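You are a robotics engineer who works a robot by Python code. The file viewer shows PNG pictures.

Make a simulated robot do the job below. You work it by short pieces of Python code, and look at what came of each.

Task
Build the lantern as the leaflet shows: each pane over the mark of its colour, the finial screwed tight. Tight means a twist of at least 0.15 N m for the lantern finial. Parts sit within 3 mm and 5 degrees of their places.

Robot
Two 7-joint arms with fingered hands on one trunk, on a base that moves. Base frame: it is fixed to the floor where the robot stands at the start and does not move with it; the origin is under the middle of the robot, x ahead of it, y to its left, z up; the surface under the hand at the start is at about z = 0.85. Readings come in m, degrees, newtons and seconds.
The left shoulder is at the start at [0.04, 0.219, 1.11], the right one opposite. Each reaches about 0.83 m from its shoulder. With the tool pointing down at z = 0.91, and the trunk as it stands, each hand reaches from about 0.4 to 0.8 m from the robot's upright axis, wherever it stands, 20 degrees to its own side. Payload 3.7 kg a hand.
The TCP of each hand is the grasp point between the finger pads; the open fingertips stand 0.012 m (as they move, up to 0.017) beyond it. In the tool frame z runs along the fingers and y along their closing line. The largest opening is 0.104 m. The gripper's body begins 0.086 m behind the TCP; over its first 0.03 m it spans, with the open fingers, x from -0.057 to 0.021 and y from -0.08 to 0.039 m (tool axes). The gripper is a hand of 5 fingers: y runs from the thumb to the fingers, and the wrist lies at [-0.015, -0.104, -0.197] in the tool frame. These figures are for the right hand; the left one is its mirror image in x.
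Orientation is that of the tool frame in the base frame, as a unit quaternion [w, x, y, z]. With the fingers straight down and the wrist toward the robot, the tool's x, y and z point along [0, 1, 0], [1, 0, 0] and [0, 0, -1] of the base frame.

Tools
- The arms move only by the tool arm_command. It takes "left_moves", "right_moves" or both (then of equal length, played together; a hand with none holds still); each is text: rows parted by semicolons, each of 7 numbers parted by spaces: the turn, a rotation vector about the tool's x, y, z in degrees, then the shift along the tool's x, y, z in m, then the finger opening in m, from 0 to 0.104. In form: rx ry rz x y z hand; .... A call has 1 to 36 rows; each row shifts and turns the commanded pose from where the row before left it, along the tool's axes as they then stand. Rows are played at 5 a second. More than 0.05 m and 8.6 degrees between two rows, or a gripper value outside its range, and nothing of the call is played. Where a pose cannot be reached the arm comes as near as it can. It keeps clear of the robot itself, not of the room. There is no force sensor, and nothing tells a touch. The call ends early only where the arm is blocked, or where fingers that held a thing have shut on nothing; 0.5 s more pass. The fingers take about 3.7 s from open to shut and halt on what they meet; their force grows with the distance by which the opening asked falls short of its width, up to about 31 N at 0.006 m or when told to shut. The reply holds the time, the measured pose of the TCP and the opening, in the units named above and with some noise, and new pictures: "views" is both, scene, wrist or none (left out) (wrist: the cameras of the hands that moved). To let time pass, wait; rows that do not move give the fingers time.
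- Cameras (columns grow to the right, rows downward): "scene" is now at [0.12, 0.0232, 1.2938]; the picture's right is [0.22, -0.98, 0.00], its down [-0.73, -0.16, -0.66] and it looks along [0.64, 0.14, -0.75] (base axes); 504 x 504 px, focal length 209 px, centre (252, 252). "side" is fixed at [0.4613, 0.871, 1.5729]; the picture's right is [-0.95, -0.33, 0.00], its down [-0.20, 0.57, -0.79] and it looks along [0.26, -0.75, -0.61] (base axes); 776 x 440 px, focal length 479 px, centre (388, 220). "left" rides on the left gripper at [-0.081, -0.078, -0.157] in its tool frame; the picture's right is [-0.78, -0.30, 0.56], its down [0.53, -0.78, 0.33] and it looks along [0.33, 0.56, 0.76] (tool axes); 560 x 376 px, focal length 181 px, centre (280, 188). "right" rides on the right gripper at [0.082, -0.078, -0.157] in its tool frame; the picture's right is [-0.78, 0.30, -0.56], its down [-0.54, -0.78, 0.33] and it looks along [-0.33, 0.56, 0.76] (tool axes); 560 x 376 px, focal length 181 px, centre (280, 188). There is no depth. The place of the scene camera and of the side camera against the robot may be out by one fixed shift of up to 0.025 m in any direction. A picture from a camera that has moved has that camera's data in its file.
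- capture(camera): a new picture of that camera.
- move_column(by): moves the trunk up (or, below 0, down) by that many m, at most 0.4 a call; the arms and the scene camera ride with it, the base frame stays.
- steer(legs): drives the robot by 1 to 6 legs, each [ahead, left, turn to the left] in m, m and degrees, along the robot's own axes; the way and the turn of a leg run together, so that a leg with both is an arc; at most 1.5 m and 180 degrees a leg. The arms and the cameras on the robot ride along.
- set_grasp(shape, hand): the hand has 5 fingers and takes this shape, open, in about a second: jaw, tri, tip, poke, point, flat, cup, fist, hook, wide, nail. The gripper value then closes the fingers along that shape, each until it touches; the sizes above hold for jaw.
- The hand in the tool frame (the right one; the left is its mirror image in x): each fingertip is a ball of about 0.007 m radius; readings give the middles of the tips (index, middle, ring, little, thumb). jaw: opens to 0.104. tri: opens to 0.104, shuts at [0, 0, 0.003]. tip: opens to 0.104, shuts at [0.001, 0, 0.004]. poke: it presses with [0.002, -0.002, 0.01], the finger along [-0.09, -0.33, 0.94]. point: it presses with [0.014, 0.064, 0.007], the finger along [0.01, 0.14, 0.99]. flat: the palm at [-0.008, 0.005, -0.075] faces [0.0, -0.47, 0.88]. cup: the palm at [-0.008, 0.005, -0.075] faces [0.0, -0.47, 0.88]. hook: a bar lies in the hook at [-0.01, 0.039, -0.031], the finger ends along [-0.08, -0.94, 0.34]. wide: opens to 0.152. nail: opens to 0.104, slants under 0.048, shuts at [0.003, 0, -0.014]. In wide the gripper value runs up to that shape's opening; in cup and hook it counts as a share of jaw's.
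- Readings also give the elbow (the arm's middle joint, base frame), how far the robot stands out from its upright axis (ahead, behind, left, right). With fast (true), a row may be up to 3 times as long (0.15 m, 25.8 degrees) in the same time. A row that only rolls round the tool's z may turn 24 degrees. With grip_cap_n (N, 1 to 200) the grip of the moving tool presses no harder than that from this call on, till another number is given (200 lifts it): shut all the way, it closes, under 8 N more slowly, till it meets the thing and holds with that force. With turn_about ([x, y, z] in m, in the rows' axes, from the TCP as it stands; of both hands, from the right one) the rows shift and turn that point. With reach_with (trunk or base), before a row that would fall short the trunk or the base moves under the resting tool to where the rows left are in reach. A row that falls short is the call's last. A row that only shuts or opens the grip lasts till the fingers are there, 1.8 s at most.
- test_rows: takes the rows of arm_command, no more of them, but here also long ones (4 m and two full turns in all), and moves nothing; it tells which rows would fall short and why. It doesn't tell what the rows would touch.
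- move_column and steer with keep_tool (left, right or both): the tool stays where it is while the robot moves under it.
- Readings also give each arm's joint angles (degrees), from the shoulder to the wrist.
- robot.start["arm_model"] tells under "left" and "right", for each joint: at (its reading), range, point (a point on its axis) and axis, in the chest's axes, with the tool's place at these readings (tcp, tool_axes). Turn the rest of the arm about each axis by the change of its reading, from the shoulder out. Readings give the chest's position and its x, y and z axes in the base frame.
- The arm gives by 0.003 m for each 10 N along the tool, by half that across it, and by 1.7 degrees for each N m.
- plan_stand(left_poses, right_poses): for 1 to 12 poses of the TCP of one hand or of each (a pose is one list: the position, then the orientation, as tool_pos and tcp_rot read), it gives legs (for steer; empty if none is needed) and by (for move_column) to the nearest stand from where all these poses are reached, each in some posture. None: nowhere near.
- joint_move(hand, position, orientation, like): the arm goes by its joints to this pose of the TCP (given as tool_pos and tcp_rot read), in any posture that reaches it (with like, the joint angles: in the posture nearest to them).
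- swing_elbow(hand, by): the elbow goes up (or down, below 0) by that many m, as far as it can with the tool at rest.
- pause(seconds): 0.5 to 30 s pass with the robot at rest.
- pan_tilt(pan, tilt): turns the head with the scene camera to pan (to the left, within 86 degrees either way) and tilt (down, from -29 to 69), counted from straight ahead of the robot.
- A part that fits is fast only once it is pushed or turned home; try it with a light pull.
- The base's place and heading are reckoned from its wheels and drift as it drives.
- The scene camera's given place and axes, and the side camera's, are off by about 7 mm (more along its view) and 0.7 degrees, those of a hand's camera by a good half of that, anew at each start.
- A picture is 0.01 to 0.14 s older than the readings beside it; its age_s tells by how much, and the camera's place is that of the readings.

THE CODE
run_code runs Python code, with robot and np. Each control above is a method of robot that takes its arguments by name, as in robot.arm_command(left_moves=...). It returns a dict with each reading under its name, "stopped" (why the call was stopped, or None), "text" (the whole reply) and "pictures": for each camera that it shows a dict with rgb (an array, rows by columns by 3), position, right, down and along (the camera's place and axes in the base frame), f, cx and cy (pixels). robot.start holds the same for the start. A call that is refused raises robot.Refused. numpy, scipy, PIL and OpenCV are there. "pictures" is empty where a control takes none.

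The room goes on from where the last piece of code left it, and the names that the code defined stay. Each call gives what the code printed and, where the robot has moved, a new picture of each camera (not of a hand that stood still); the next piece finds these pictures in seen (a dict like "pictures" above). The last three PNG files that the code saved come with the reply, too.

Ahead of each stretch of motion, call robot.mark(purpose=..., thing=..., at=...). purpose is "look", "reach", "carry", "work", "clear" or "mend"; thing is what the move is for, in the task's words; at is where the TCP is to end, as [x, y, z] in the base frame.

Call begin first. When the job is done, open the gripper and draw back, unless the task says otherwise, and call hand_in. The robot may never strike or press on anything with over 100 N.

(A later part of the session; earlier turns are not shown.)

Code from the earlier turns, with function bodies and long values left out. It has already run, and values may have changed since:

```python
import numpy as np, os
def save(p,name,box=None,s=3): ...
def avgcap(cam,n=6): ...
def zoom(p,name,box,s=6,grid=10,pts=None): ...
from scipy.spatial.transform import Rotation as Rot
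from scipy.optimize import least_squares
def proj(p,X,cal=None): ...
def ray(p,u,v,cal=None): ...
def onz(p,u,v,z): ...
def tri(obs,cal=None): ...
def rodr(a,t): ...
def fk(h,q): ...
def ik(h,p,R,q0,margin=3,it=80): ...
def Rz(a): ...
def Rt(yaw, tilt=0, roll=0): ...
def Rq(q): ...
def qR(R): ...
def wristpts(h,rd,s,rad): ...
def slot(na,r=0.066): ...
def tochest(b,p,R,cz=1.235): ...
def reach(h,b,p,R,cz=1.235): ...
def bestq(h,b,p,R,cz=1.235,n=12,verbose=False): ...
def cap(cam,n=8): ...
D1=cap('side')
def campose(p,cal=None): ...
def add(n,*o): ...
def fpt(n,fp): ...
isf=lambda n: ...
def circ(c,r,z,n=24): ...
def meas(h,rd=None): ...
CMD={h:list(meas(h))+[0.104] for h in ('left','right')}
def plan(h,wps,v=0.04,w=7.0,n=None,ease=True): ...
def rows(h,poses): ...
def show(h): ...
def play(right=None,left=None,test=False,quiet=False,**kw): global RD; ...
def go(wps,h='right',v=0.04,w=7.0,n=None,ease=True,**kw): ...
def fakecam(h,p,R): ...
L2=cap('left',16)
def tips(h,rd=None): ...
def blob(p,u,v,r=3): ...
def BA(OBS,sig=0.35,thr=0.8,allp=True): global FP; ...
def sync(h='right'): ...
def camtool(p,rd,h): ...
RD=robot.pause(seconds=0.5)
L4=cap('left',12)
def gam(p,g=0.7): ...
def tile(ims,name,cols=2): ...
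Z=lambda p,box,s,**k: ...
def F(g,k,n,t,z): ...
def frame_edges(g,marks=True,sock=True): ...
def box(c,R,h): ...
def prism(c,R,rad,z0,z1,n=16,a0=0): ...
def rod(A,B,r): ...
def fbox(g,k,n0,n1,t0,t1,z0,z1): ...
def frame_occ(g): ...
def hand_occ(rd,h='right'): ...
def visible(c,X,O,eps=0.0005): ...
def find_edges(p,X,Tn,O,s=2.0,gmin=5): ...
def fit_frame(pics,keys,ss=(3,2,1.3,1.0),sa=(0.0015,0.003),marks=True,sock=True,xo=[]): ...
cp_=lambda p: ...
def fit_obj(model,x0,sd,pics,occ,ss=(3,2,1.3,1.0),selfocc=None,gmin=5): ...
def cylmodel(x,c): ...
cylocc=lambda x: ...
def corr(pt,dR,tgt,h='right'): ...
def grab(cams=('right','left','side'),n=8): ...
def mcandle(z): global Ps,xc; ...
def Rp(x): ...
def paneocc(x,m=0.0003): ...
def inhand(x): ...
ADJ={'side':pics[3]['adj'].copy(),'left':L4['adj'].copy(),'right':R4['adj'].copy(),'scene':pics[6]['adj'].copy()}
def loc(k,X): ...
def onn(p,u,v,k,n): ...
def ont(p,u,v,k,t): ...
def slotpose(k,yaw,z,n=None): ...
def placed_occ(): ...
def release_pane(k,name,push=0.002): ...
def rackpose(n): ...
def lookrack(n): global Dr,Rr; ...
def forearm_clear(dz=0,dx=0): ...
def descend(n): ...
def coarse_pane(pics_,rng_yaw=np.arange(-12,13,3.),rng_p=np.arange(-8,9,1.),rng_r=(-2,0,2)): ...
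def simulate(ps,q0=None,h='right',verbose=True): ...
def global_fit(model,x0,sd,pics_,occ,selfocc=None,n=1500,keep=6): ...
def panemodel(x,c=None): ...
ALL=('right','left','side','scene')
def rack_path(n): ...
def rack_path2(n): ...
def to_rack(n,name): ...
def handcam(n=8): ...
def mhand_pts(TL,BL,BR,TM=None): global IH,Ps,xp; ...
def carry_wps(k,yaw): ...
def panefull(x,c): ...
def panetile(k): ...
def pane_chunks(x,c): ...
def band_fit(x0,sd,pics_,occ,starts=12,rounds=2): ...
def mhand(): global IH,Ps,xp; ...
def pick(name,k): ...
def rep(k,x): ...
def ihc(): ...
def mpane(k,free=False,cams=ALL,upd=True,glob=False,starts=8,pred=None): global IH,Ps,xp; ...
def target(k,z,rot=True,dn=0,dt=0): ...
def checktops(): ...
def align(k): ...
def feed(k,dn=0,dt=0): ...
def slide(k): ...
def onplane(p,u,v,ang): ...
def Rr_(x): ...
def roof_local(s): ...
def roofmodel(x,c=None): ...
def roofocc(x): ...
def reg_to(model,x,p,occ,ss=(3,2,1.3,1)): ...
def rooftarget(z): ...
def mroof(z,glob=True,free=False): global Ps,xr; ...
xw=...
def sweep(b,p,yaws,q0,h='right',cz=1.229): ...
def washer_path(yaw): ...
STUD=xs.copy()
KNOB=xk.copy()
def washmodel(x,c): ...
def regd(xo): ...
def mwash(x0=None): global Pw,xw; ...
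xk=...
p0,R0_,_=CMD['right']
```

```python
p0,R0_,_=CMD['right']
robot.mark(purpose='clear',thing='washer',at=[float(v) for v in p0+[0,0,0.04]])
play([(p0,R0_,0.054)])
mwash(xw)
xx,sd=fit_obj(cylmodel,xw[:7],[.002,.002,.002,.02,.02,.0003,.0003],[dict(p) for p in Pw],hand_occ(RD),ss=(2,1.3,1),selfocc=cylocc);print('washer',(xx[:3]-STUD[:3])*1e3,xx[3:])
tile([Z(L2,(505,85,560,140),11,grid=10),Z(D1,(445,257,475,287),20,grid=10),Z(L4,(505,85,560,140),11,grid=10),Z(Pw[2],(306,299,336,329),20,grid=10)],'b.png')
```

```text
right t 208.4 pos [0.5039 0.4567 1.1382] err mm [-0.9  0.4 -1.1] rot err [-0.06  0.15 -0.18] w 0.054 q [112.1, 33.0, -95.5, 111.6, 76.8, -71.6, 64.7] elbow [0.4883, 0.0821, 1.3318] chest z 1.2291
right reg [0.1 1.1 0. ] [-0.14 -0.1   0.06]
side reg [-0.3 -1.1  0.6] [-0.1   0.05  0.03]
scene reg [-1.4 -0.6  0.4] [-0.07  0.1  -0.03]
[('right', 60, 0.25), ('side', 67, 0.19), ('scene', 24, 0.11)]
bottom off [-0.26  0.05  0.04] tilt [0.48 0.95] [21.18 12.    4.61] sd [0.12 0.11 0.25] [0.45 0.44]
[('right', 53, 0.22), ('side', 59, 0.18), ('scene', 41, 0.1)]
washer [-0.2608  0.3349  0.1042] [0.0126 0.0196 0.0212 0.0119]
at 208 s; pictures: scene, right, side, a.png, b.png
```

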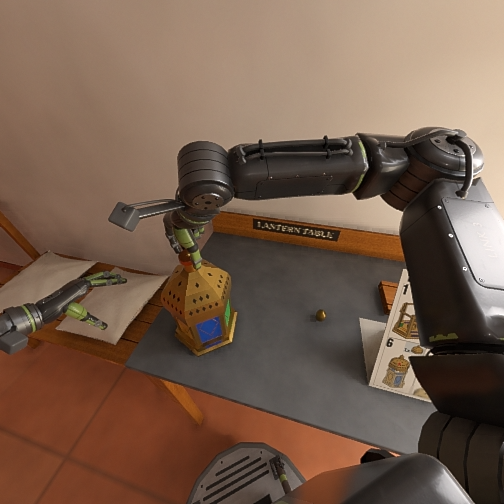

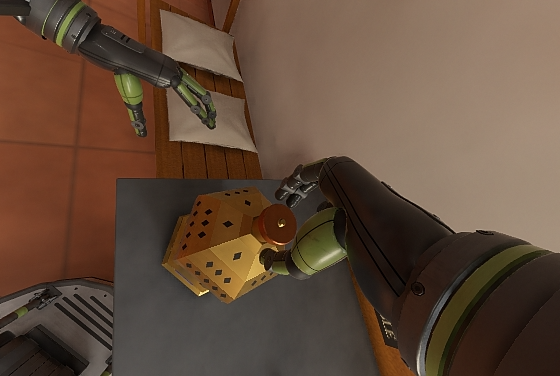

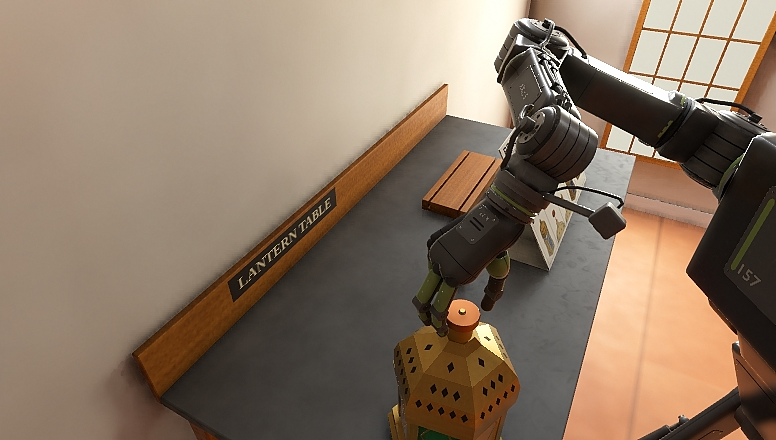

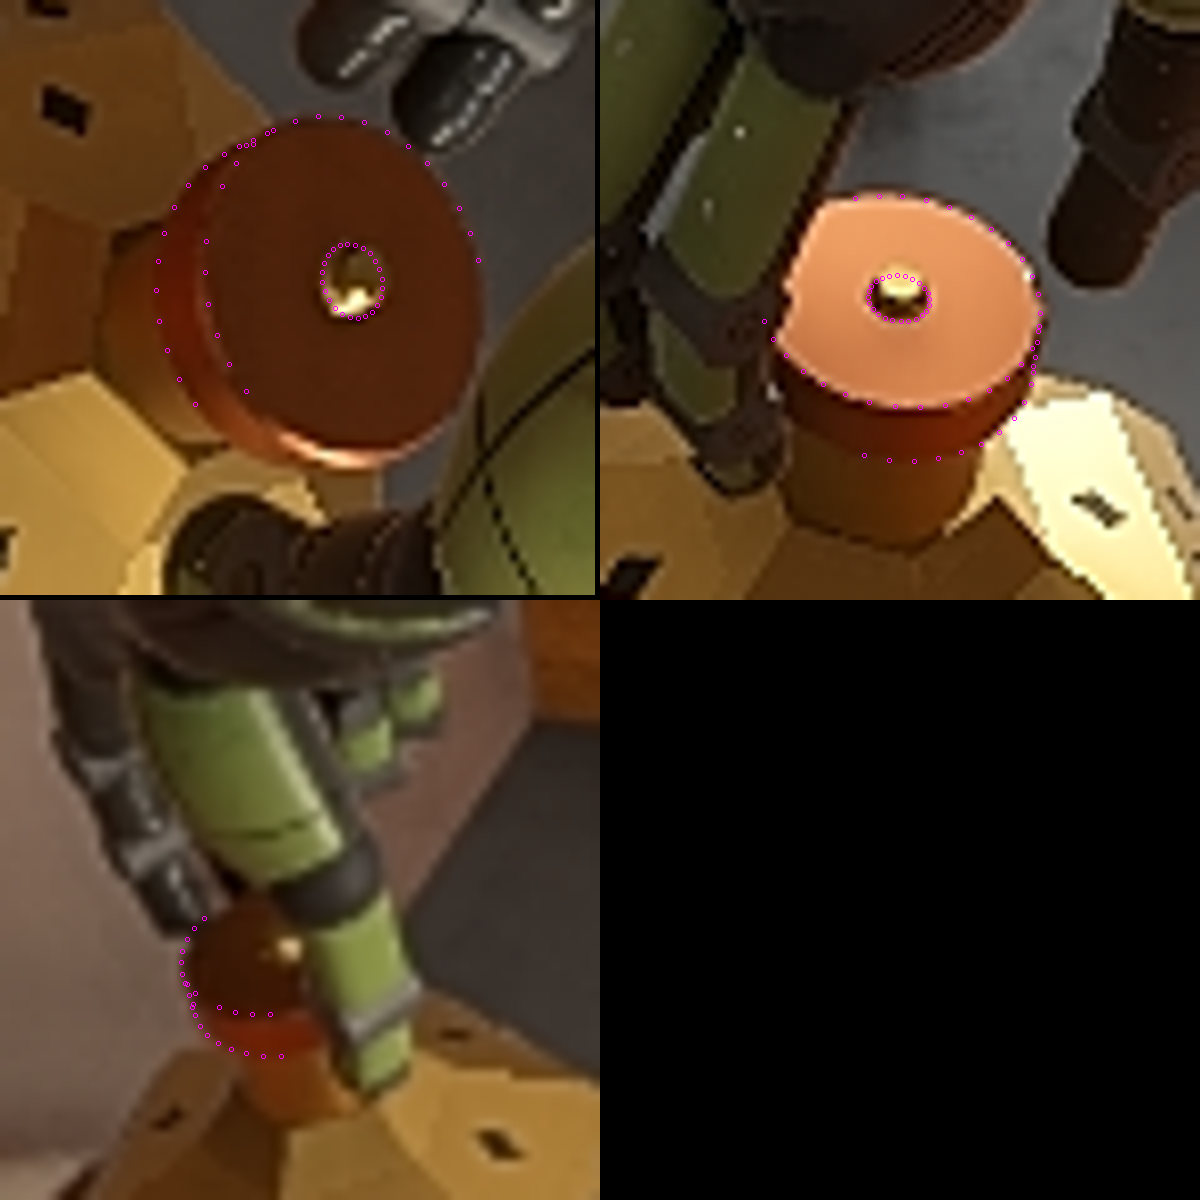

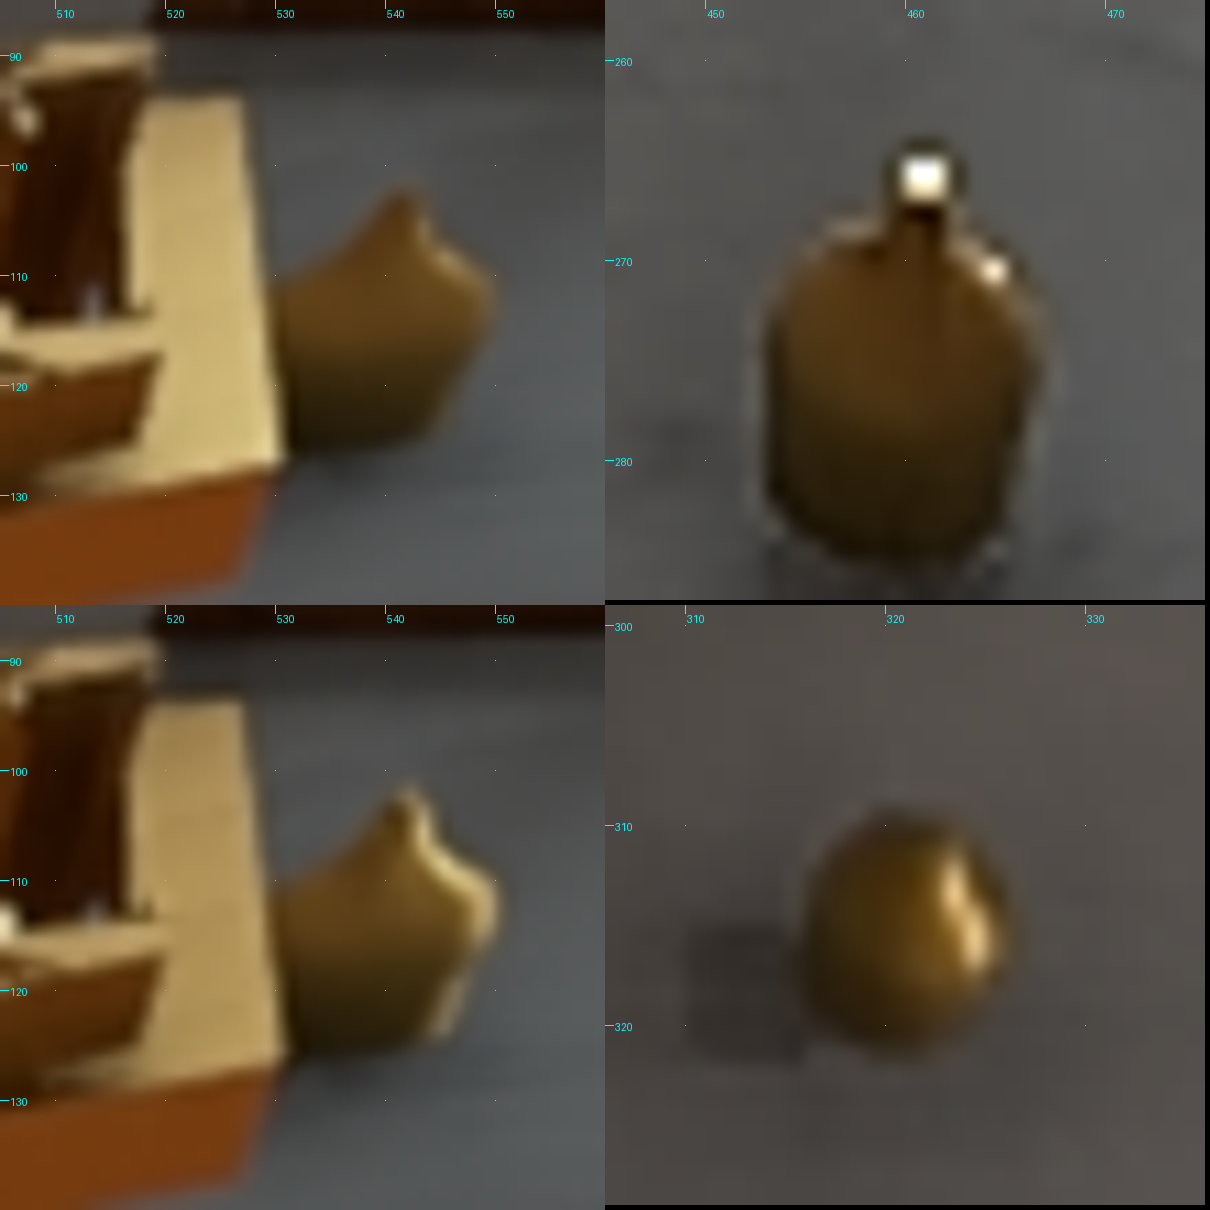

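```python
WASH=np.r_[STUD[:3],0,0,0.0213,0.012]
p0,R0_,_=CMD['right']
def fin_path(yaw):
    return [(p0+[0,0,0.045],R0_,0.054,0.02),([0.55,0.30,1.15],Rt(25+yaw*.4),0.046,0.06),([0.558,0.113,0.96],Rt(yaw),0.046,0.03),([0.558,0.111,0.915],Rt(yaw),0.046,0,0.02)]
for yaw in (10,-5,-20):
    ps=plan('right',fin_path(yaw))+[(np.array([0.558,0.111,z]),Rt(yaw),0.046) for z in (0.89,0.864)]
    print(yaw);play(ps,test=True);simulate(ps,verbose=(yaw==-20))
```

```text
10
18 every row is in reach
right fingertips at the last pose, as now bent (base frame): [[0.588, 0.126, 0.857], [0.591, 0.108, 0.857], [0.555, 0.086, 0.919], [0.555, 0.073, 0.924], [0.522, 0.105, 0.858]]
min elbow/forearm distance [0.1629 0.0691] end q [  88.   85. -126.  125.   21.  -51.   90.] elbow [ 0.371 -0.156  1.216]
-5
18 every row is in reach
right fingertips at the last pose, as now bent (base frame): [[0.591, 0.118, 0.858], [0.589, 0.1, 0.858], [0.548, 0.087, 0.92], [0.545, 0.075, 0.925], [0.521, 0.114, 0.859]]
min elbow/forearm distance [0.1468 0.0808] end q [  87.   80. -126.  127.   22.  -64.  106.] elbow [ 0.394 -0.139  1.214]
-20
18 every row is in reach
right fingertips at the last pose, as now bent (base frame): [[0.591, 0.108, 0.857], [0.585, 0.092, 0.857], [0.542, 0.09, 0.919], [0.536, 0.079, 0.924], [0.523, 0.123, 0.858]]
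[0.5  0.46 1.15] [113.  32. -95. 110.  79. -72.  63.] [0.49 0.08 1.34] 0.242 0.242 0.0
[0.51 0.45 1.18] [116.  33. -93. 108.  82. -74.  61.] [0.49 0.08 1.35] 0.251 0.251 0.0
[0.52 0.42 1.18] [117.  38. -94. 113.  81. -77.  66.] [0.48 0.05 1.35] 0.243 0.243 0.0
[0.53 0.38 1.17] [118.  43. -96. 117.  79. -80.  71.] [0.48 0.02 1.34] 0.234 0.234 0.0
[0.54 0.34 1.16] [118.  49. -97. 121.  78. -82.  75.] [ 0.47 -0.01  1.33] 0.226 0.226 0.0
[0.55 0.31 1.14] [118.  54. -99. 124.  75. -85.  79.] [ 0.46 -0.03  1.32] 0.217 0.217 0.0
[0.55 0.27 1.12] [ 117.   59. -101.  128.   72.  -86.   83.] [ 0.45 -0.05  1.31] 0.204 0.204 0.0
[0.55 0.25 1.1 ] [ 115.   63. -104.  131.   67.  -87.   88.] [ 0.45 -0.07  1.29] 0.191 0.191 0.0
[0.55 0.22 1.07] [ 113.   67. -107.  134.   62.  -88.   92.] [ 0.44 -0.09  1.28] 0.18 0.18 0.0
[0.55 0.19 1.04] [ 110.   71. -110.  136.   56.  -88.   96.] [ 0.43 -0.11  1.26] 0.17 0.166 0.0
[0.56 0.16 1.01] [ 107.   75. -113.  136.   51.  -88.  100.] [ 0.41 -0.12  1.25] 0.164 0.151 0.0
[0.56 0.14 0.98] [ 103.   79. -116.  136.   46.  -87.  104.] [ 0.4  -0.13  1.24] 0.162 0.136 0.0
[0.56 0.12 0.96] [ 100.   80. -119.  134.   41.  -85.  108.] [ 0.4  -0.14  1.23] 0.159 0.122 0.0
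[0.56 0.11 0.94] [  97.   80. -121.  133.   38.  -83.  110.] [ 0.4  -0.14  1.23] 0.156 0.114 0.0
[0.56 0.11 0.92] [  95.   79. -122.  132.   36.  -81.  112.] [ 0.4  -0.13  1.23] 0.152 0.109 0.0
[0.56 0.11 0.92] [  94.   78. -122.  131.   35.  -80.  113.] [ 0.4  -0.13  1.22] 0.15 0.106 0.0001
[0.56 0.11 0.89] [  91.   76. -124.  129.   31.  -78.  116.] [ 0.41 -0.13  1.22] 0.142 0.096 0.0
[0.56 0.11 0.86] [  88.   74. -126.  126.   28.  -75.  120.] [ 0.42 -0.12  1.21] 0.132 0.085 0.0
min elbow/forearm distance [0.1319 0.085 ] end q [  88.   74. -126.  126.   28.  -75.  120.] elbow [ 0.419 -0.116  1.213]
at 208 s; pictures: scene, side
```

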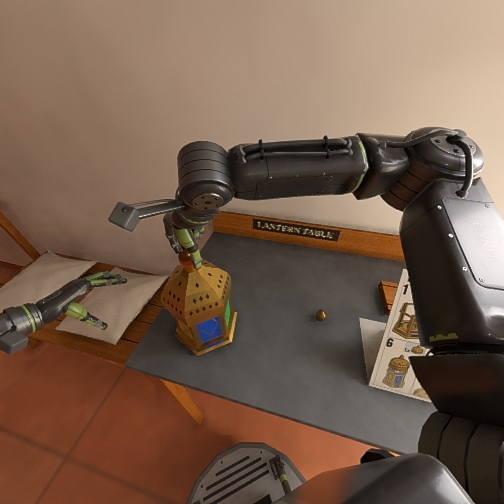

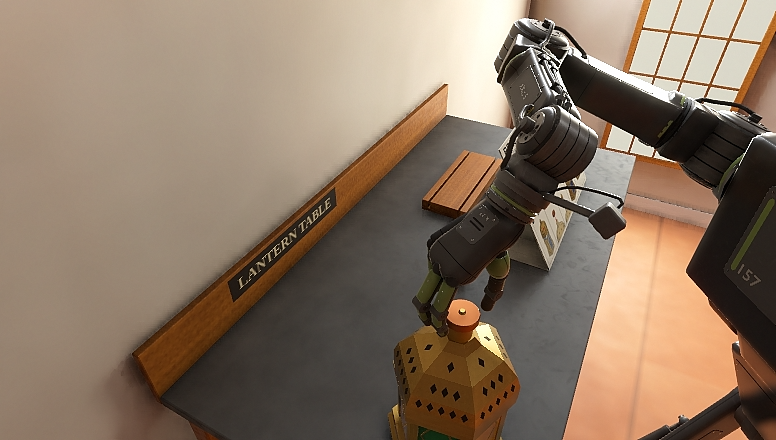

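```python
robot.mark(purpose='reach',thing='finial',at=[0.558,0.111,0.865])
go(fin_path(-12))
Rf=handcam();Ps=grab(ALL);print(RD['right_fingertips'])
simulate([(np.array([0.558,0.111,z]),Rt(-12),0.046) for z in (0.915,0.89,0.864)])
tile([Z(Rf,(235,200,305,270),8.5,grid=10),Z(Ps[2],(420,225,500,305),7.5,grid=10),Z(Ps[2],(440,60,640,260),3,grid=0),Z(Ps[3],(300,200,504,404),3,grid=0)],'a.png')
```

```text
right t 212.8 pos [0.5569 0.1103 0.9139] err mm [-1.1 -0.7 -1.1] rot err [ 0.28  0.38 -0.02] w 0.046 q [91.9, 82.4, -120.6, 131.7, 31.6, -73.7, 104.3] elbow [0.3839, -0.1442, 1.2244] chest z 1.2326
[[0.0098, 0.0301, 0.0032], [-0.0091, 0.03, 0.0036], [-0.0253, -0.0074, -0.0556], [-0.0374, -0.0078, -0.0619], [0.0001, -0.0299, 0.0026]]
[0.56 0.11 0.92] [  92.   82. -121.  132.   32.  -74.  105.] [ 0.39 -0.15  1.22] 0.159 0.105 0.0
[0.56 0.11 0.89] [  89.   79. -123.  129.   28.  -72.  109.] [ 0.4  -0.14  1.22] 0.15 0.094 0.0
[0.56 0.11 0.86] [  85.   77. -124.  126.   24.  -70.  113.] [ 0.41 -0.13  1.21] 0.14 0.084 0.0
min elbow/forearm distance [0.1399 0.0842] end q [  85.   77. -124.  126.   24.  -70.  113.] elbow [ 0.406 -0.128  1.214]
at 213 s; pictures: scene, right, side, a.png
```

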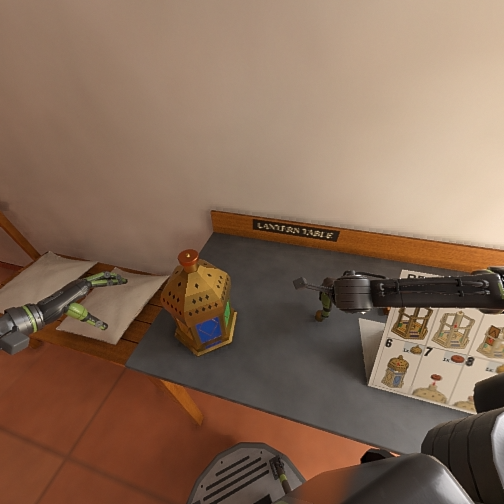

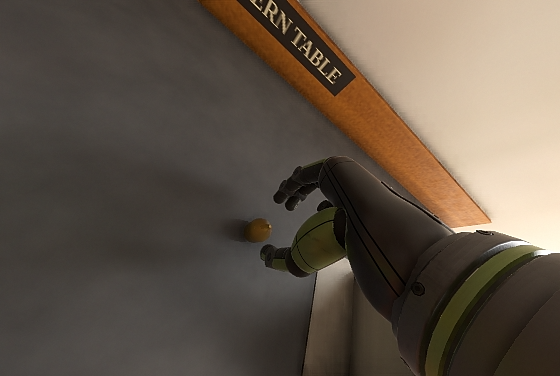

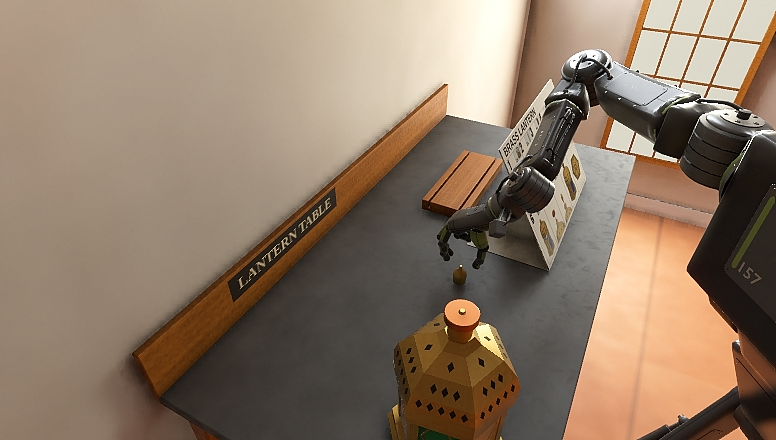

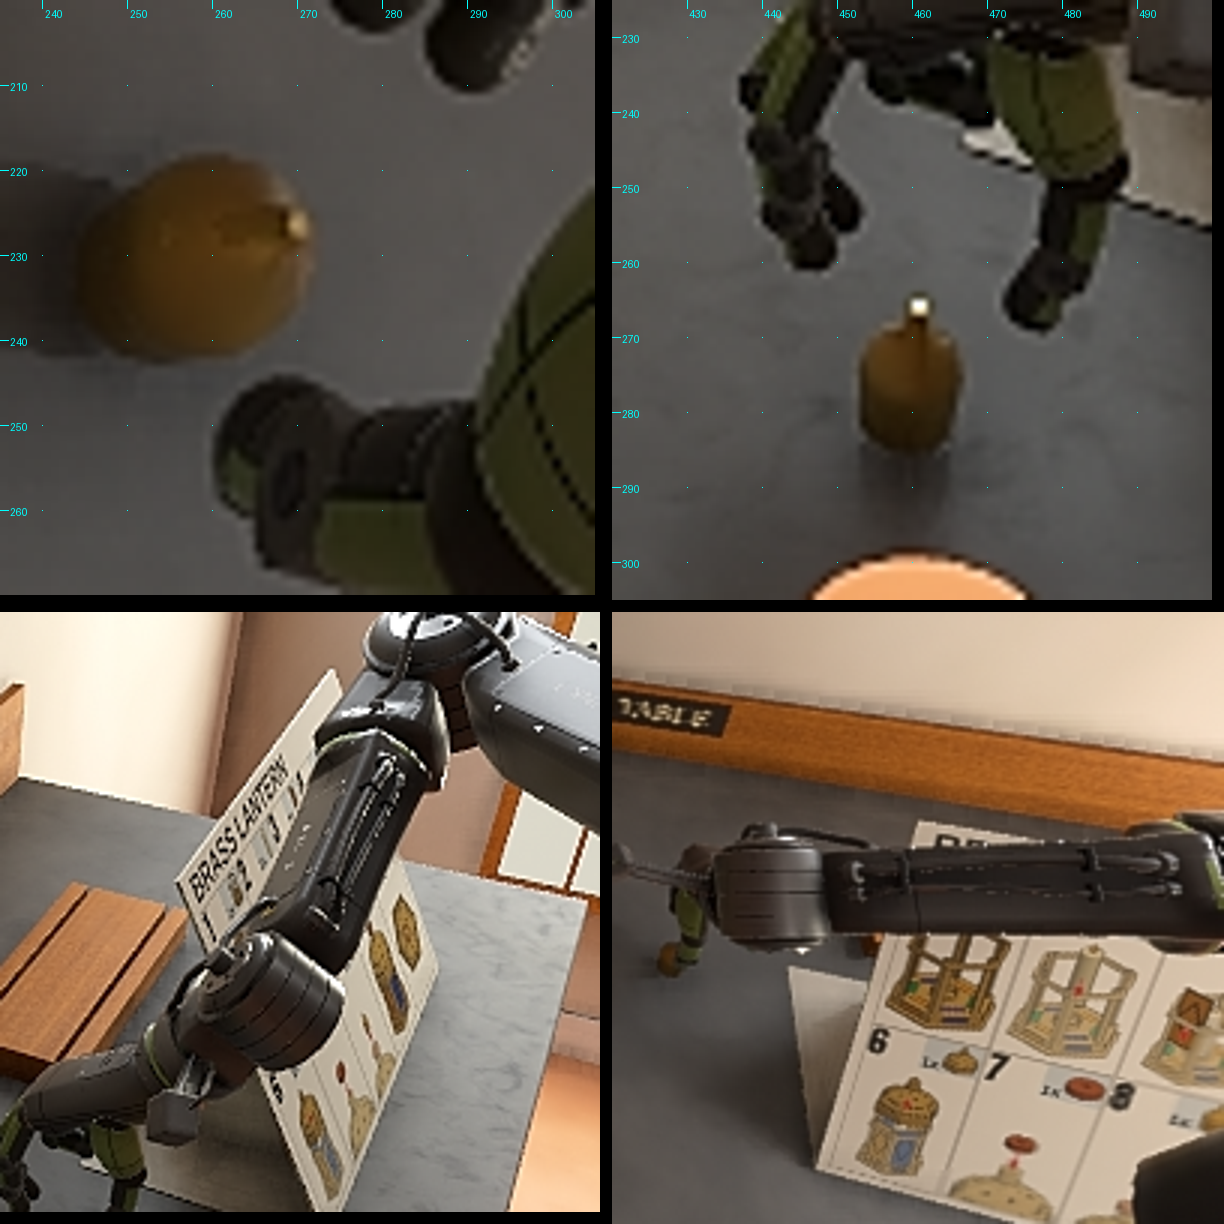

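```python
def finmodel(x,c):
    b=x[:3];R=Rot.from_rotvec([x[3],x[4],0]).as_matrix();r_,zc,a_e,b_e=x[5:9]
    cl=R.T@(c-b);a=np.arctan2(cl[1],cl[0]);d=np.arccos(r_/np.hypot(*cl[:2]))
    th=a+np.linspace(-d,d,22);X=[np.stack([r_*np.cos(th),r_*np.sin(th),0*th],1)];T=[np.stack([-np.sin(th),np.cos(th),0*th],1)]
    for s in(-1,1):
        z=np.linspace(.002,.009,4);X.append(np.stack([np.full(4,r_*np.cos(a+s*d)),np.full(4,r_*np.sin(a+s*d)),z],1));T.append(np.tile([0,0,1.],(4,1)))
    S=np.array([a_e,a_e,b_e]);u=(cl-[0,0,zc])/S;n=np.linalg.norm(u);u/=n;e1=np.cross([0,0,1],u);e1/=np.linalg.norm(e1);e2=np.cross(u,e1)
    ph=np.radians(np.r_[np.linspace(-15,45,9),np.linspace(135,195,9)])
    X.append((u/n+np.sqrt(1-1/n**2)*(np.cos(ph)[:,None]*e1+np.sin(ph)[:,None]*e2))*S+[0,0,zc]);t=(-np.sin(ph)[:,None]*e1+np.cos(ph)[:,None]*e2)*S;T.append(t/np.linalg.norm(t,axis=1)[:,None])
    return np.vstack(X)@R.T+b,np.vstack(T)@R.T
tp=tri([(Rf,269.9,226.2),(Ps[2],460.9,265.8)]);print(tp,proj(Rf,tp),proj(Ps[2],tp),proj(L4,tp))
xf,sd=fit_obj(finmodel,[0.558,0.111,0.851,0,0,0.013,0.019,0.0148,0.009],[.003,.003,.0002,1e-4,1e-4,.002,.003,.002,.002],[Rf,Ps[2]],hand_occ(RD),ss=(3,2,1.3,1),gmin=3);print(xf,sd)
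for P_ in ([Rf],[Ps[2]],[Pw[2]]):
    x_,_=fit_obj(finmodel,xf,[.003,.003,1e-5,1e-4,1e-4,1e-5,1e-5,1e-5,1e-5],[dict(p) for p in P_],[],ss=(2,1.3,1),gmin=3);print(x_[:3])
t,Q=meas('right');print('tool',(xf[:3]-t)@Q)
prof=np.array([[0,0,z] for z in np.arange(0,0.051,0.005)])+xf[:3]
tile([Z(Rf,(238,210,278,250),15,grid=0,pts=np.vstack([Rf['oe'],proj(Rf,prof)])),Z(Ps[2],(445,260,475,290),20,grid=0,pts=np.vstack([Ps[2]['oe'],proj(Ps[2],prof)])),Z(L4,(515,95,555,135),15,grid=0,pts=proj(L4,np.vstack([finmodel(xf,campose(L4)[0])[0],prof])))],'a.png')
```

```text
[0.5578 0.1106 0.8948] [[269.8139 226.3189]] [[460.8416 265.7453]] [[541.4999 101.7632]]
[('right', 36, 0.17), ('side', 48, 0.1)]
[ 0.5576  0.1104  0.851  -0.      0.      0.0136  0.0181  0.0147  0.0088] [0.0001 0.0003 0.0002 0.0001 0.0001 0.0001 0.0007 0.0002 0.0017]
[('right', 48, 0.2)]
[0.5578 0.1101 0.851 ]
[('side', 48, 0.1)]
[0.5575 0.1107 0.851 ]
[('scene', 47, 0.11)]
[0.557  0.1099 0.851 ]
tool [0.     0.0012 0.0629]
at 213 s; pictures: a.png
```

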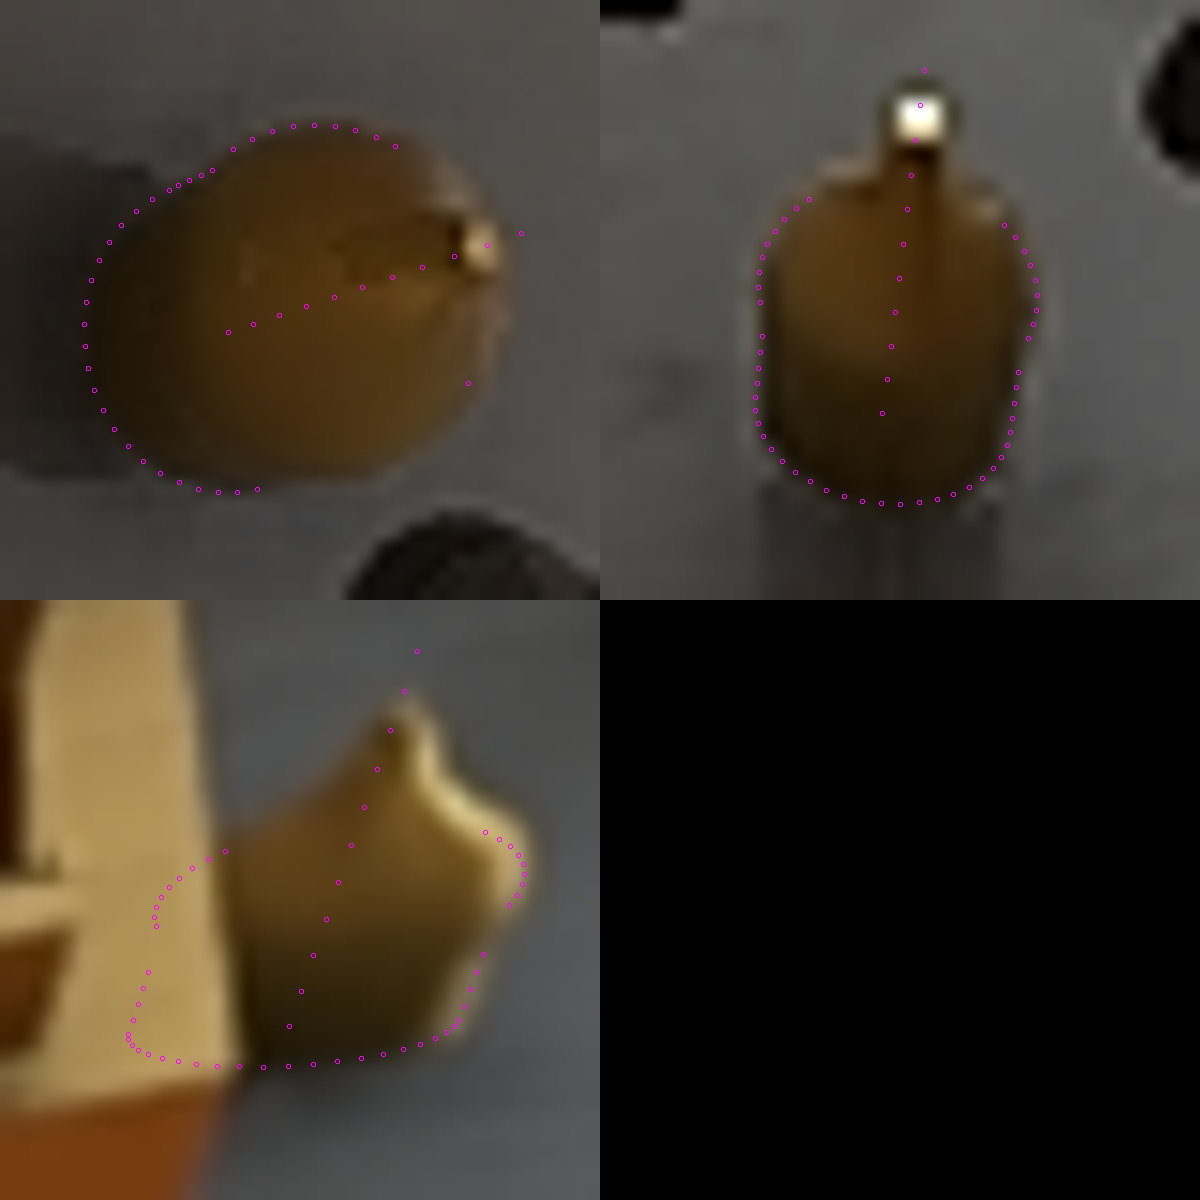

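```python
XF0=xf.copy()
p0,R0_,_=CMD['right']
go([(p0+[0.0017,-0.0002,-0.025],R0_,0.046,0.005),(p0+[0.0017,-0.0002,-0.0497],R0_,0.046)],v=0.013)
Rf2=handcam();Ps=grab(ALL);t,Q=meas('right')
x_,_=fit_obj(finmodel,xf,[.003,.003,1e-5,1e-4,1e-4,1e-5,1e-5,1e-5,1e-5],[Rf2],hand_occ(RD),ss=(3,2,1.3,1),gmin=3);print(x_[:3],(x_[:3]-t)@Q)
tile([Z(Rf2,(250,190,320,260),8.5,grid=0,pts=Rf2['oe']),Z(Ps[2],(430,245,490,305),10,grid=0,pts=proj(Ps[2],np.array(tips('right'))[[0,1,4]]))],'a.png')
```

```text
right t 214.4 pos [0.5591 0.112  0.8628] err mm [-0.6  1.2 -2.5] rot err [ 0.28  0.38 -0.02] w 0.046 q [84.1, 77.3, -122.9, 126.0, 24.1, -69.1, 112.0] elbow [0.4021, -0.127, 1.2124] chest z 1.2326
[('right', 27, 0.19)]
[0.5585 0.1107 0.851 ] [-0.0014 -0.0002  0.0118]
at 214 s; pictures: scene, right, side, a.png
```

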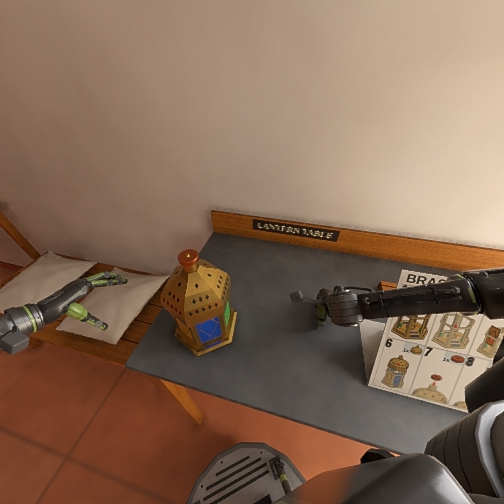

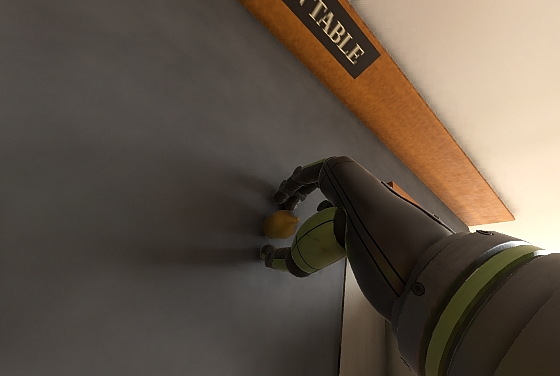

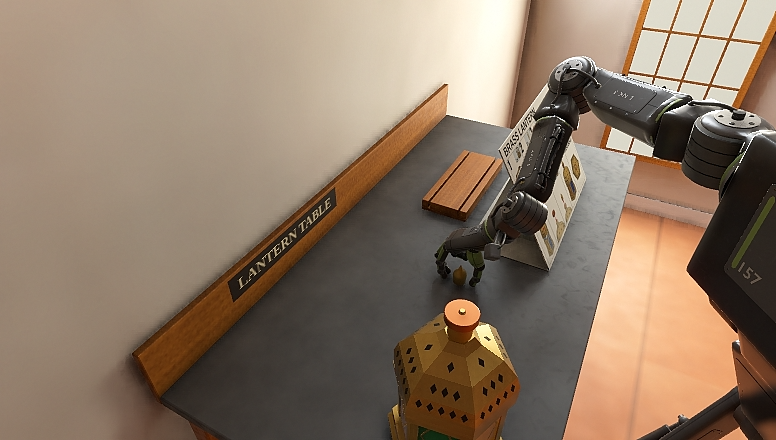

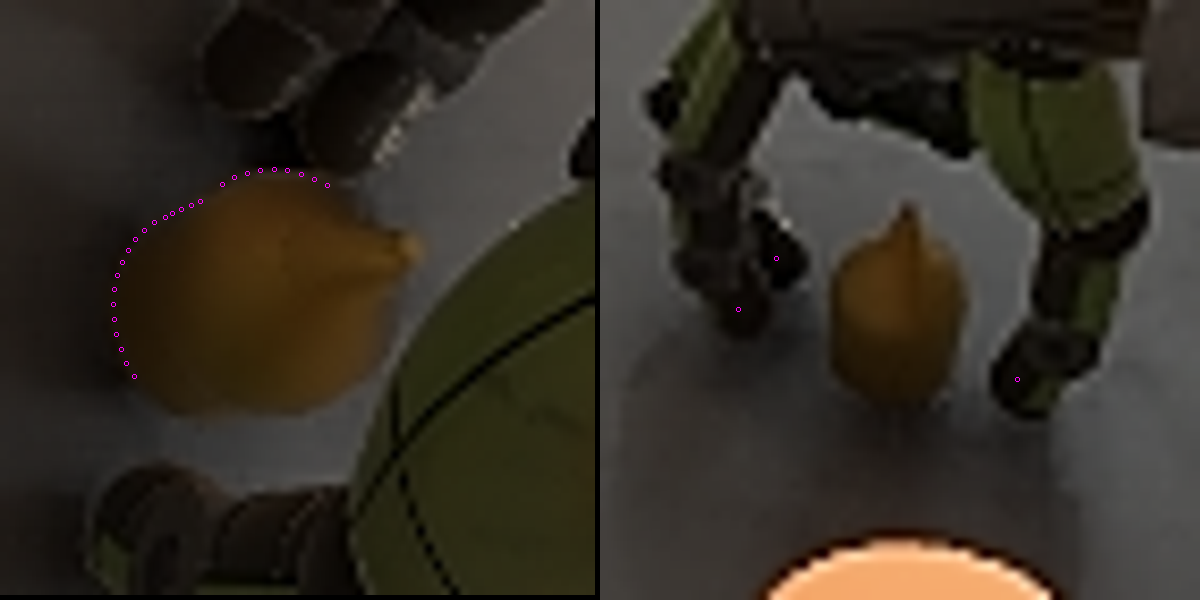

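```python
p0,R0_,_=CMD['right']
play([(p0,R0_,0.0)],grip_cap_n=14)
Rf3=handcam();Ps=grab(ALL);t,Q=meas('right');print(RD['right_fingertips'])
x_,_=fit_obj(finmodel,xf,[.003,.003,1e-5,1e-4,1e-4,1e-5,1e-5,1e-5,1e-5],[Rf3],hand_occ(RD),ss=(3,2,1.3,1),gmin=3);print(x_[:3],(x_[:3]-t)@Q)
tile([Z(Rf3,(250,190,320,260),8.5,grid=10,pts=Rf3['oe']),Z(Ps[2],(430,245,490,305),10,grid=0,pts=proj(Ps[2],np.array(tips('right'))[[0,1,4]]))],'a.png')
```

```text
right t 216.3 pos [0.5591 0.1121 0.8631] err mm [-0.6  1.3 -2.2] rot err [ 0.28  0.38 -0.02] w 0.0185 q [84.2, 77.3, -122.9, 126.1, 24.1, -69.1, 112.0] elbow [0.4021, -0.127, 1.2124] chest z 1.2326
[[0.0086, 0.0138, 0.0041], [-0.0092, 0.0156, 0.0045], [-0.0241, -0.0081, -0.06], [-0.0361, -0.0076, -0.0658], [0.0001, -0.0189, 0.0029]]
[('right', 7, 0.1)]
[0.5585 0.1107 0.851 ] [-0.0016 -0.0002  0.0121]
at 216 s; pictures: scene, right, side, a.png
```

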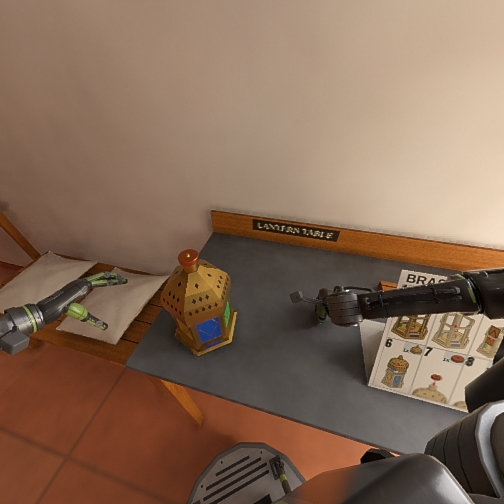

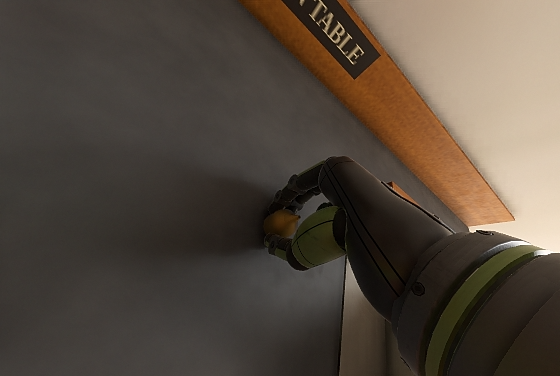

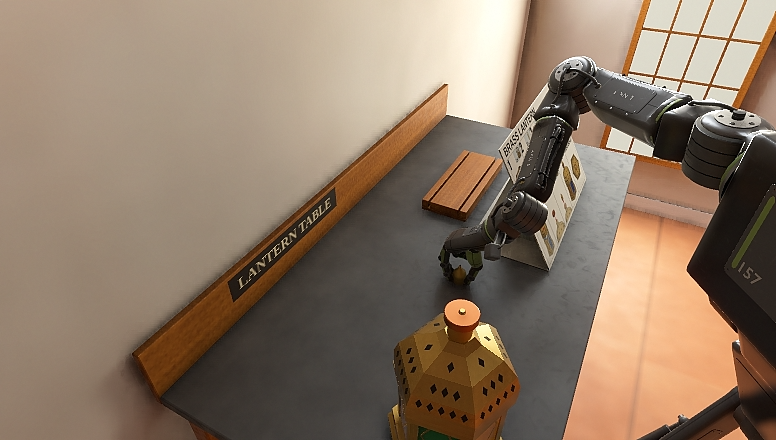

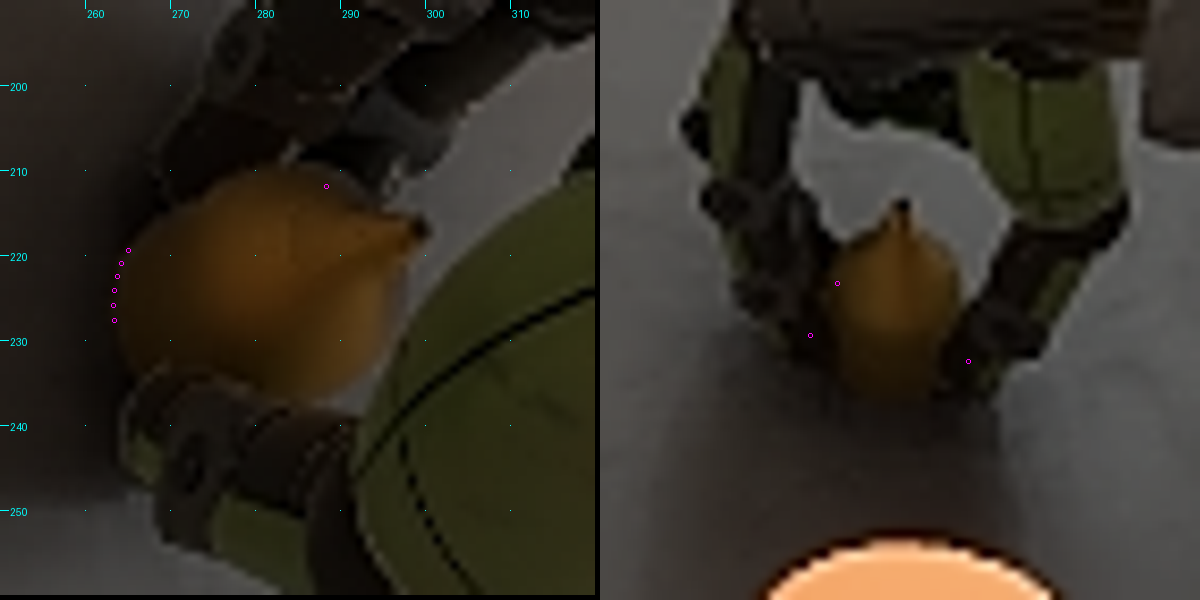

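```python
robot.mark(purpose='carry',thing='finial',at=[0.5055,0.4557,1.156])
p0,R0_,_=CMD['right']
go([(p0+[0,0,0.03],R0_,0,0.015,0.012),([0.558,0.13,0.97],Rt(-10),0,0.04),([0.548,0.29,1.15],Rt(25),0)],v=0.03,w=6)
Rf4=handcam();Ps=grab(ALL);t,Q=meas('right');print(RD['right_fingertips'])
u,v=proj(Ps[2],t).ravel().astype(int);u2,v2=proj(Ps[3],t).ravel().astype(int)
tile([Z(Rf4,(250,190,320,260),8.5,grid=10),Z(Ps[2],(u-30,v-35,u+30,v+25),10,grid=10),Z(Ps[3],(u2-20,v2-25,u2+20,v2+15),15,grid=10)],'a.png')
```

```text
right t 220.4 pos [0.5465 0.291  1.1483] err mm [-1.5  1.  -1.7] rot err [ 0.47  0.11 -0.09] w 0.0185 q [115.5, 60.3, -94.4, 125.8, 76.5, -82.3, 68.3] elbow [0.4501, -0.0624, 1.3042] chest z 1.2286
[[0.0091, 0.0124, 0.0033], [-0.0104, 0.0164, 0.003], [-0.0241, -0.0045, -0.0669], [-0.0374, -0.0059, -0.0709], [0.0001, -0.0194, 0.0011]]
at 220 s; pictures: scene, right, side, a.png
```

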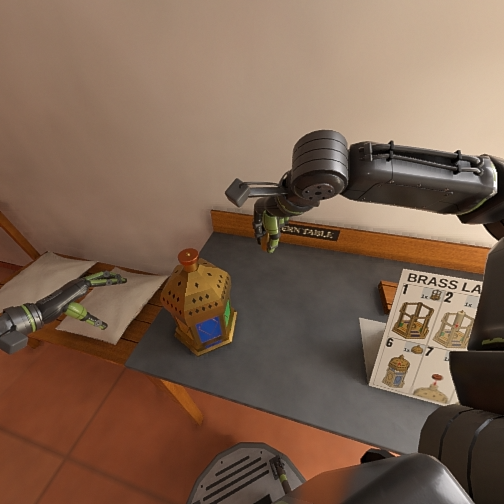

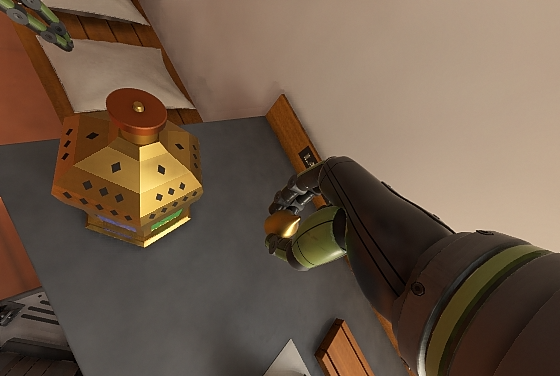

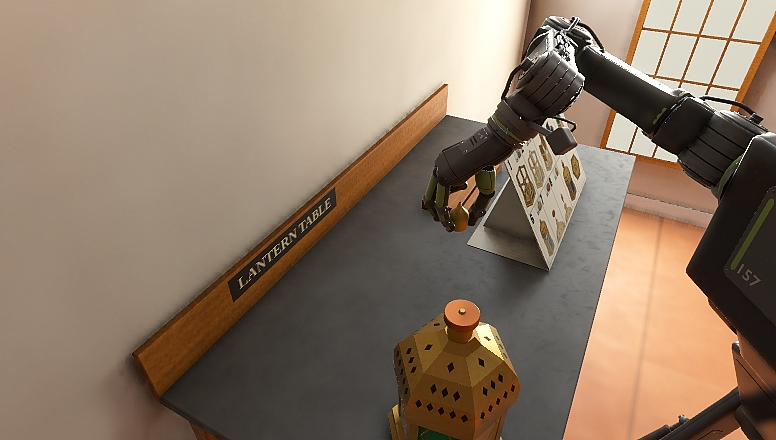

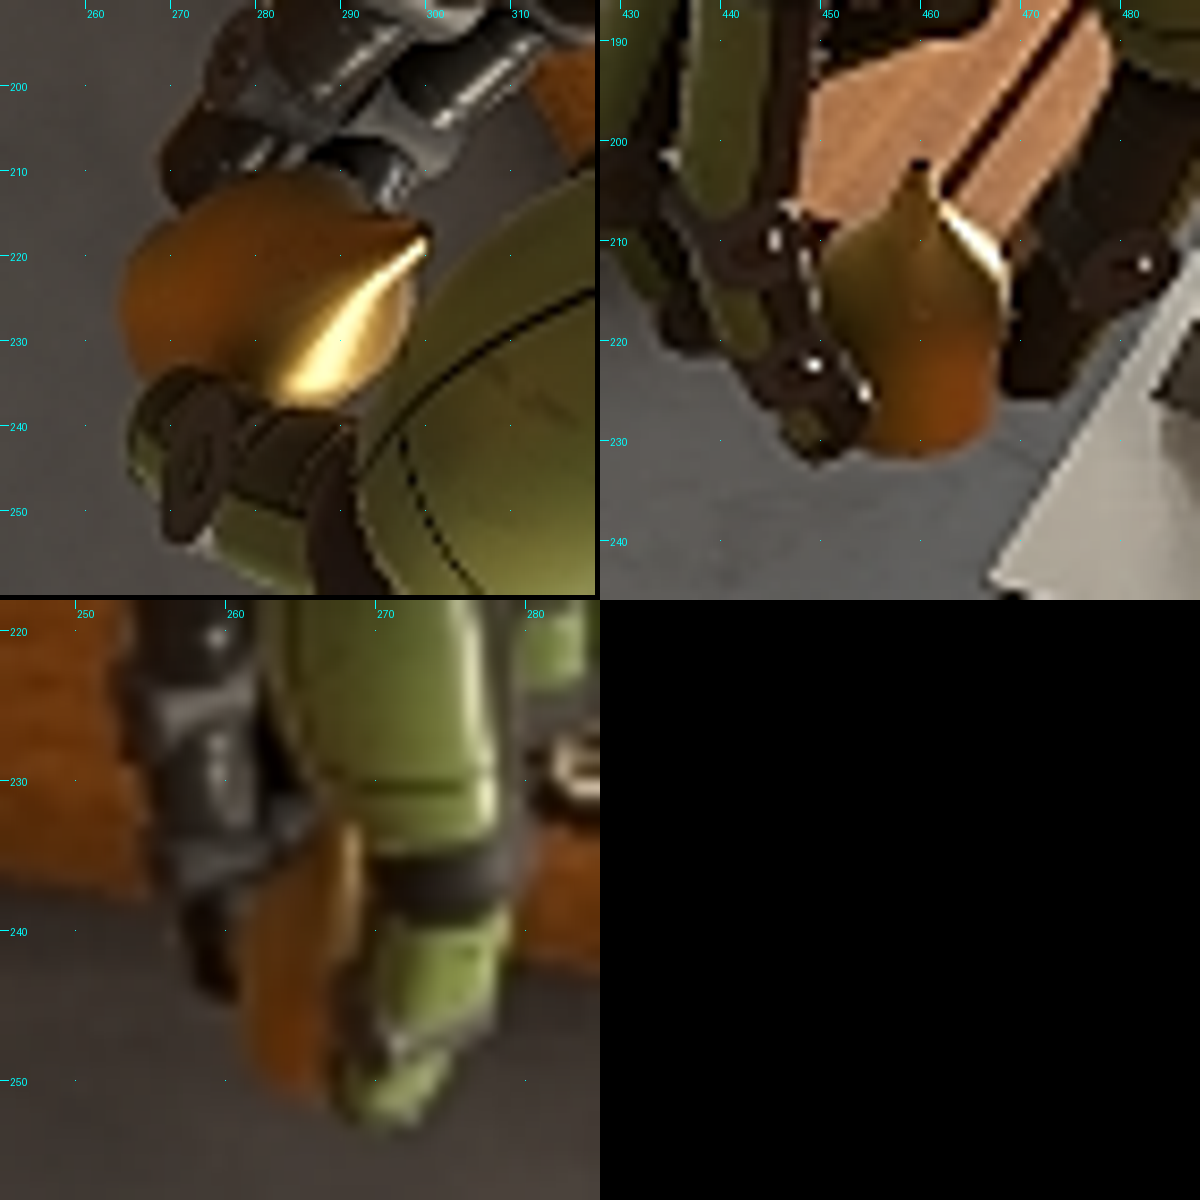

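```python
def fit_fin(x0,pics,masks,tipobs,sd=(.003,.003,.003,.08,.08),ss=(3,2,1.3,1)):
    x=np.array(x0[:5],float);xp=x.copy();sh=XF0[5:];sd=np.array(sd)
    tipf=lambda x:x[:3]+Rot.from_rotvec([x[3],x[4],0]).apply([0,0,0.044])
    for s in ss:
        M=[]
        for p,mk in zip(pics,masks):
            X,Tn=finmodel(np.r_[x,sh],campose(p)[0]);I,uv,nv,w=find_edges(p,X,Tn,[],s,3);k=mk(*proj(p,X[I]).T);M.append((I[k],uv[k],nv[k],np.sqrt(w[k])))
        def f(x):
            r=np.concatenate([((proj(p,finmodel(np.r_[x,sh],campose(p)[0])[0][I])-uv)*nv).sum(1)*w/.3 for p,(I,uv,nv,w) in zip(pics,M) if len(I)])
            rt=np.concatenate([(proj(p,tipf(x)).ravel()-[u,v])/.2 for p,u,v in tipobs]) if tipobs else []
            return np.r_[np.sign(r)*np.sqrt(np.log1p(r*r)),rt,(x-xp)/sd]
        so=least_squares(f,x,x_scale=sd,max_nfev=20);x=so.x
    for p,(I,uv,nv,w) in zip(pics,M):
        p['oe']=proj(p,finmodel(np.r_[x,sh],campose(p)[0])[0][I]);print(p['cam'],len(I),np.median(abs(((p['oe']-uv)*nv).sum(1))).round(2),end='; ');p['oe']=np.vstack([p['oe'],proj(p,tipf(x))])
    print('tip res',[(proj(p,tipf(x)).ravel()-[u,v]).round(2) for p,u,v in tipobs])
    return np.r_[x,sh],np.sqrt(np.diag(np.linalg.inv(so.jac.T@so.jac)))
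mk_hand=lambda u,v:~((u<284)&(v>231))&~((u>292)&(v>231))
Pf,O=regd(cylocc(WASH*[1,1,1,1,1,1.1,1]))
t,Q=meas('right')
xf,sd=fit_fin(np.r_[t+Q@[0,-.001,0.013],0,0],Pf,[mk_hand,lambda u,v:(u>455)|(v<214),lambda u,v:(u<266)&(v>238)],[(Pf[0],299.4,217.4),(Pf[1],460.0,202.5)])
print(xf[:3],np.degrees(xf[3:5]),sd[:3]*1e3,np.degrees(sd[3:]))
def truetool(p):
    # tool pose implied by a registered hand picture
    q=dict(p);q['adj']=ADJ['right'];c0,R0=campose(q);c1,R1=campose(p);t,Q=meas('right')
    return c0,R0,c1,R1
print(truetool(Pf[0]))
tile([Z(Pf[0],(258,200,308,250),12,grid=0,pts=Pf[0]['oe']),Z(Pf[1],(440,197,480,237),15,grid=0,pts=Pf[1]['oe']),Z(Pf[2],(250,228,280,258),20,grid=0,pts=Pf[2]['oe'])],'a.png')
```

```text
right reg [-0.   0.8 -0.3] [-0.24 -0.01  0.13]
side reg [-0.4 -1.   0.6] [-0.09  0.06  0.03]
scene reg [-1.3 -0.8  0.3] [-0.07  0.11 -0.05]
right 29 0.11; side 31 0.28; scene 19 0.41; tip res [array([0.05, 0.01]), array([0.15, 0.03])]
[0.5467 0.2878 1.1363] [-1.3337  0.2033] [0.1813 0.1206 0.2057] [0.308  0.3558]
(array([0.4415, 0.333 , 1.3087]), array([[ 0.593 , -0.4821,  0.6449],
       [-0.5893, -0.8056, -0.0604],
       [ 0.5486, -0.3442, -0.7619]]), array([0.4409, 0.3324, 1.3087]), array([[ 0.5921, -0.4862,  0.6427],
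       [-0.5911, -0.8041, -0.0637],
       [ 0.5477, -0.3422, -0.7635]]))
at 220 s; pictures: a.png
```

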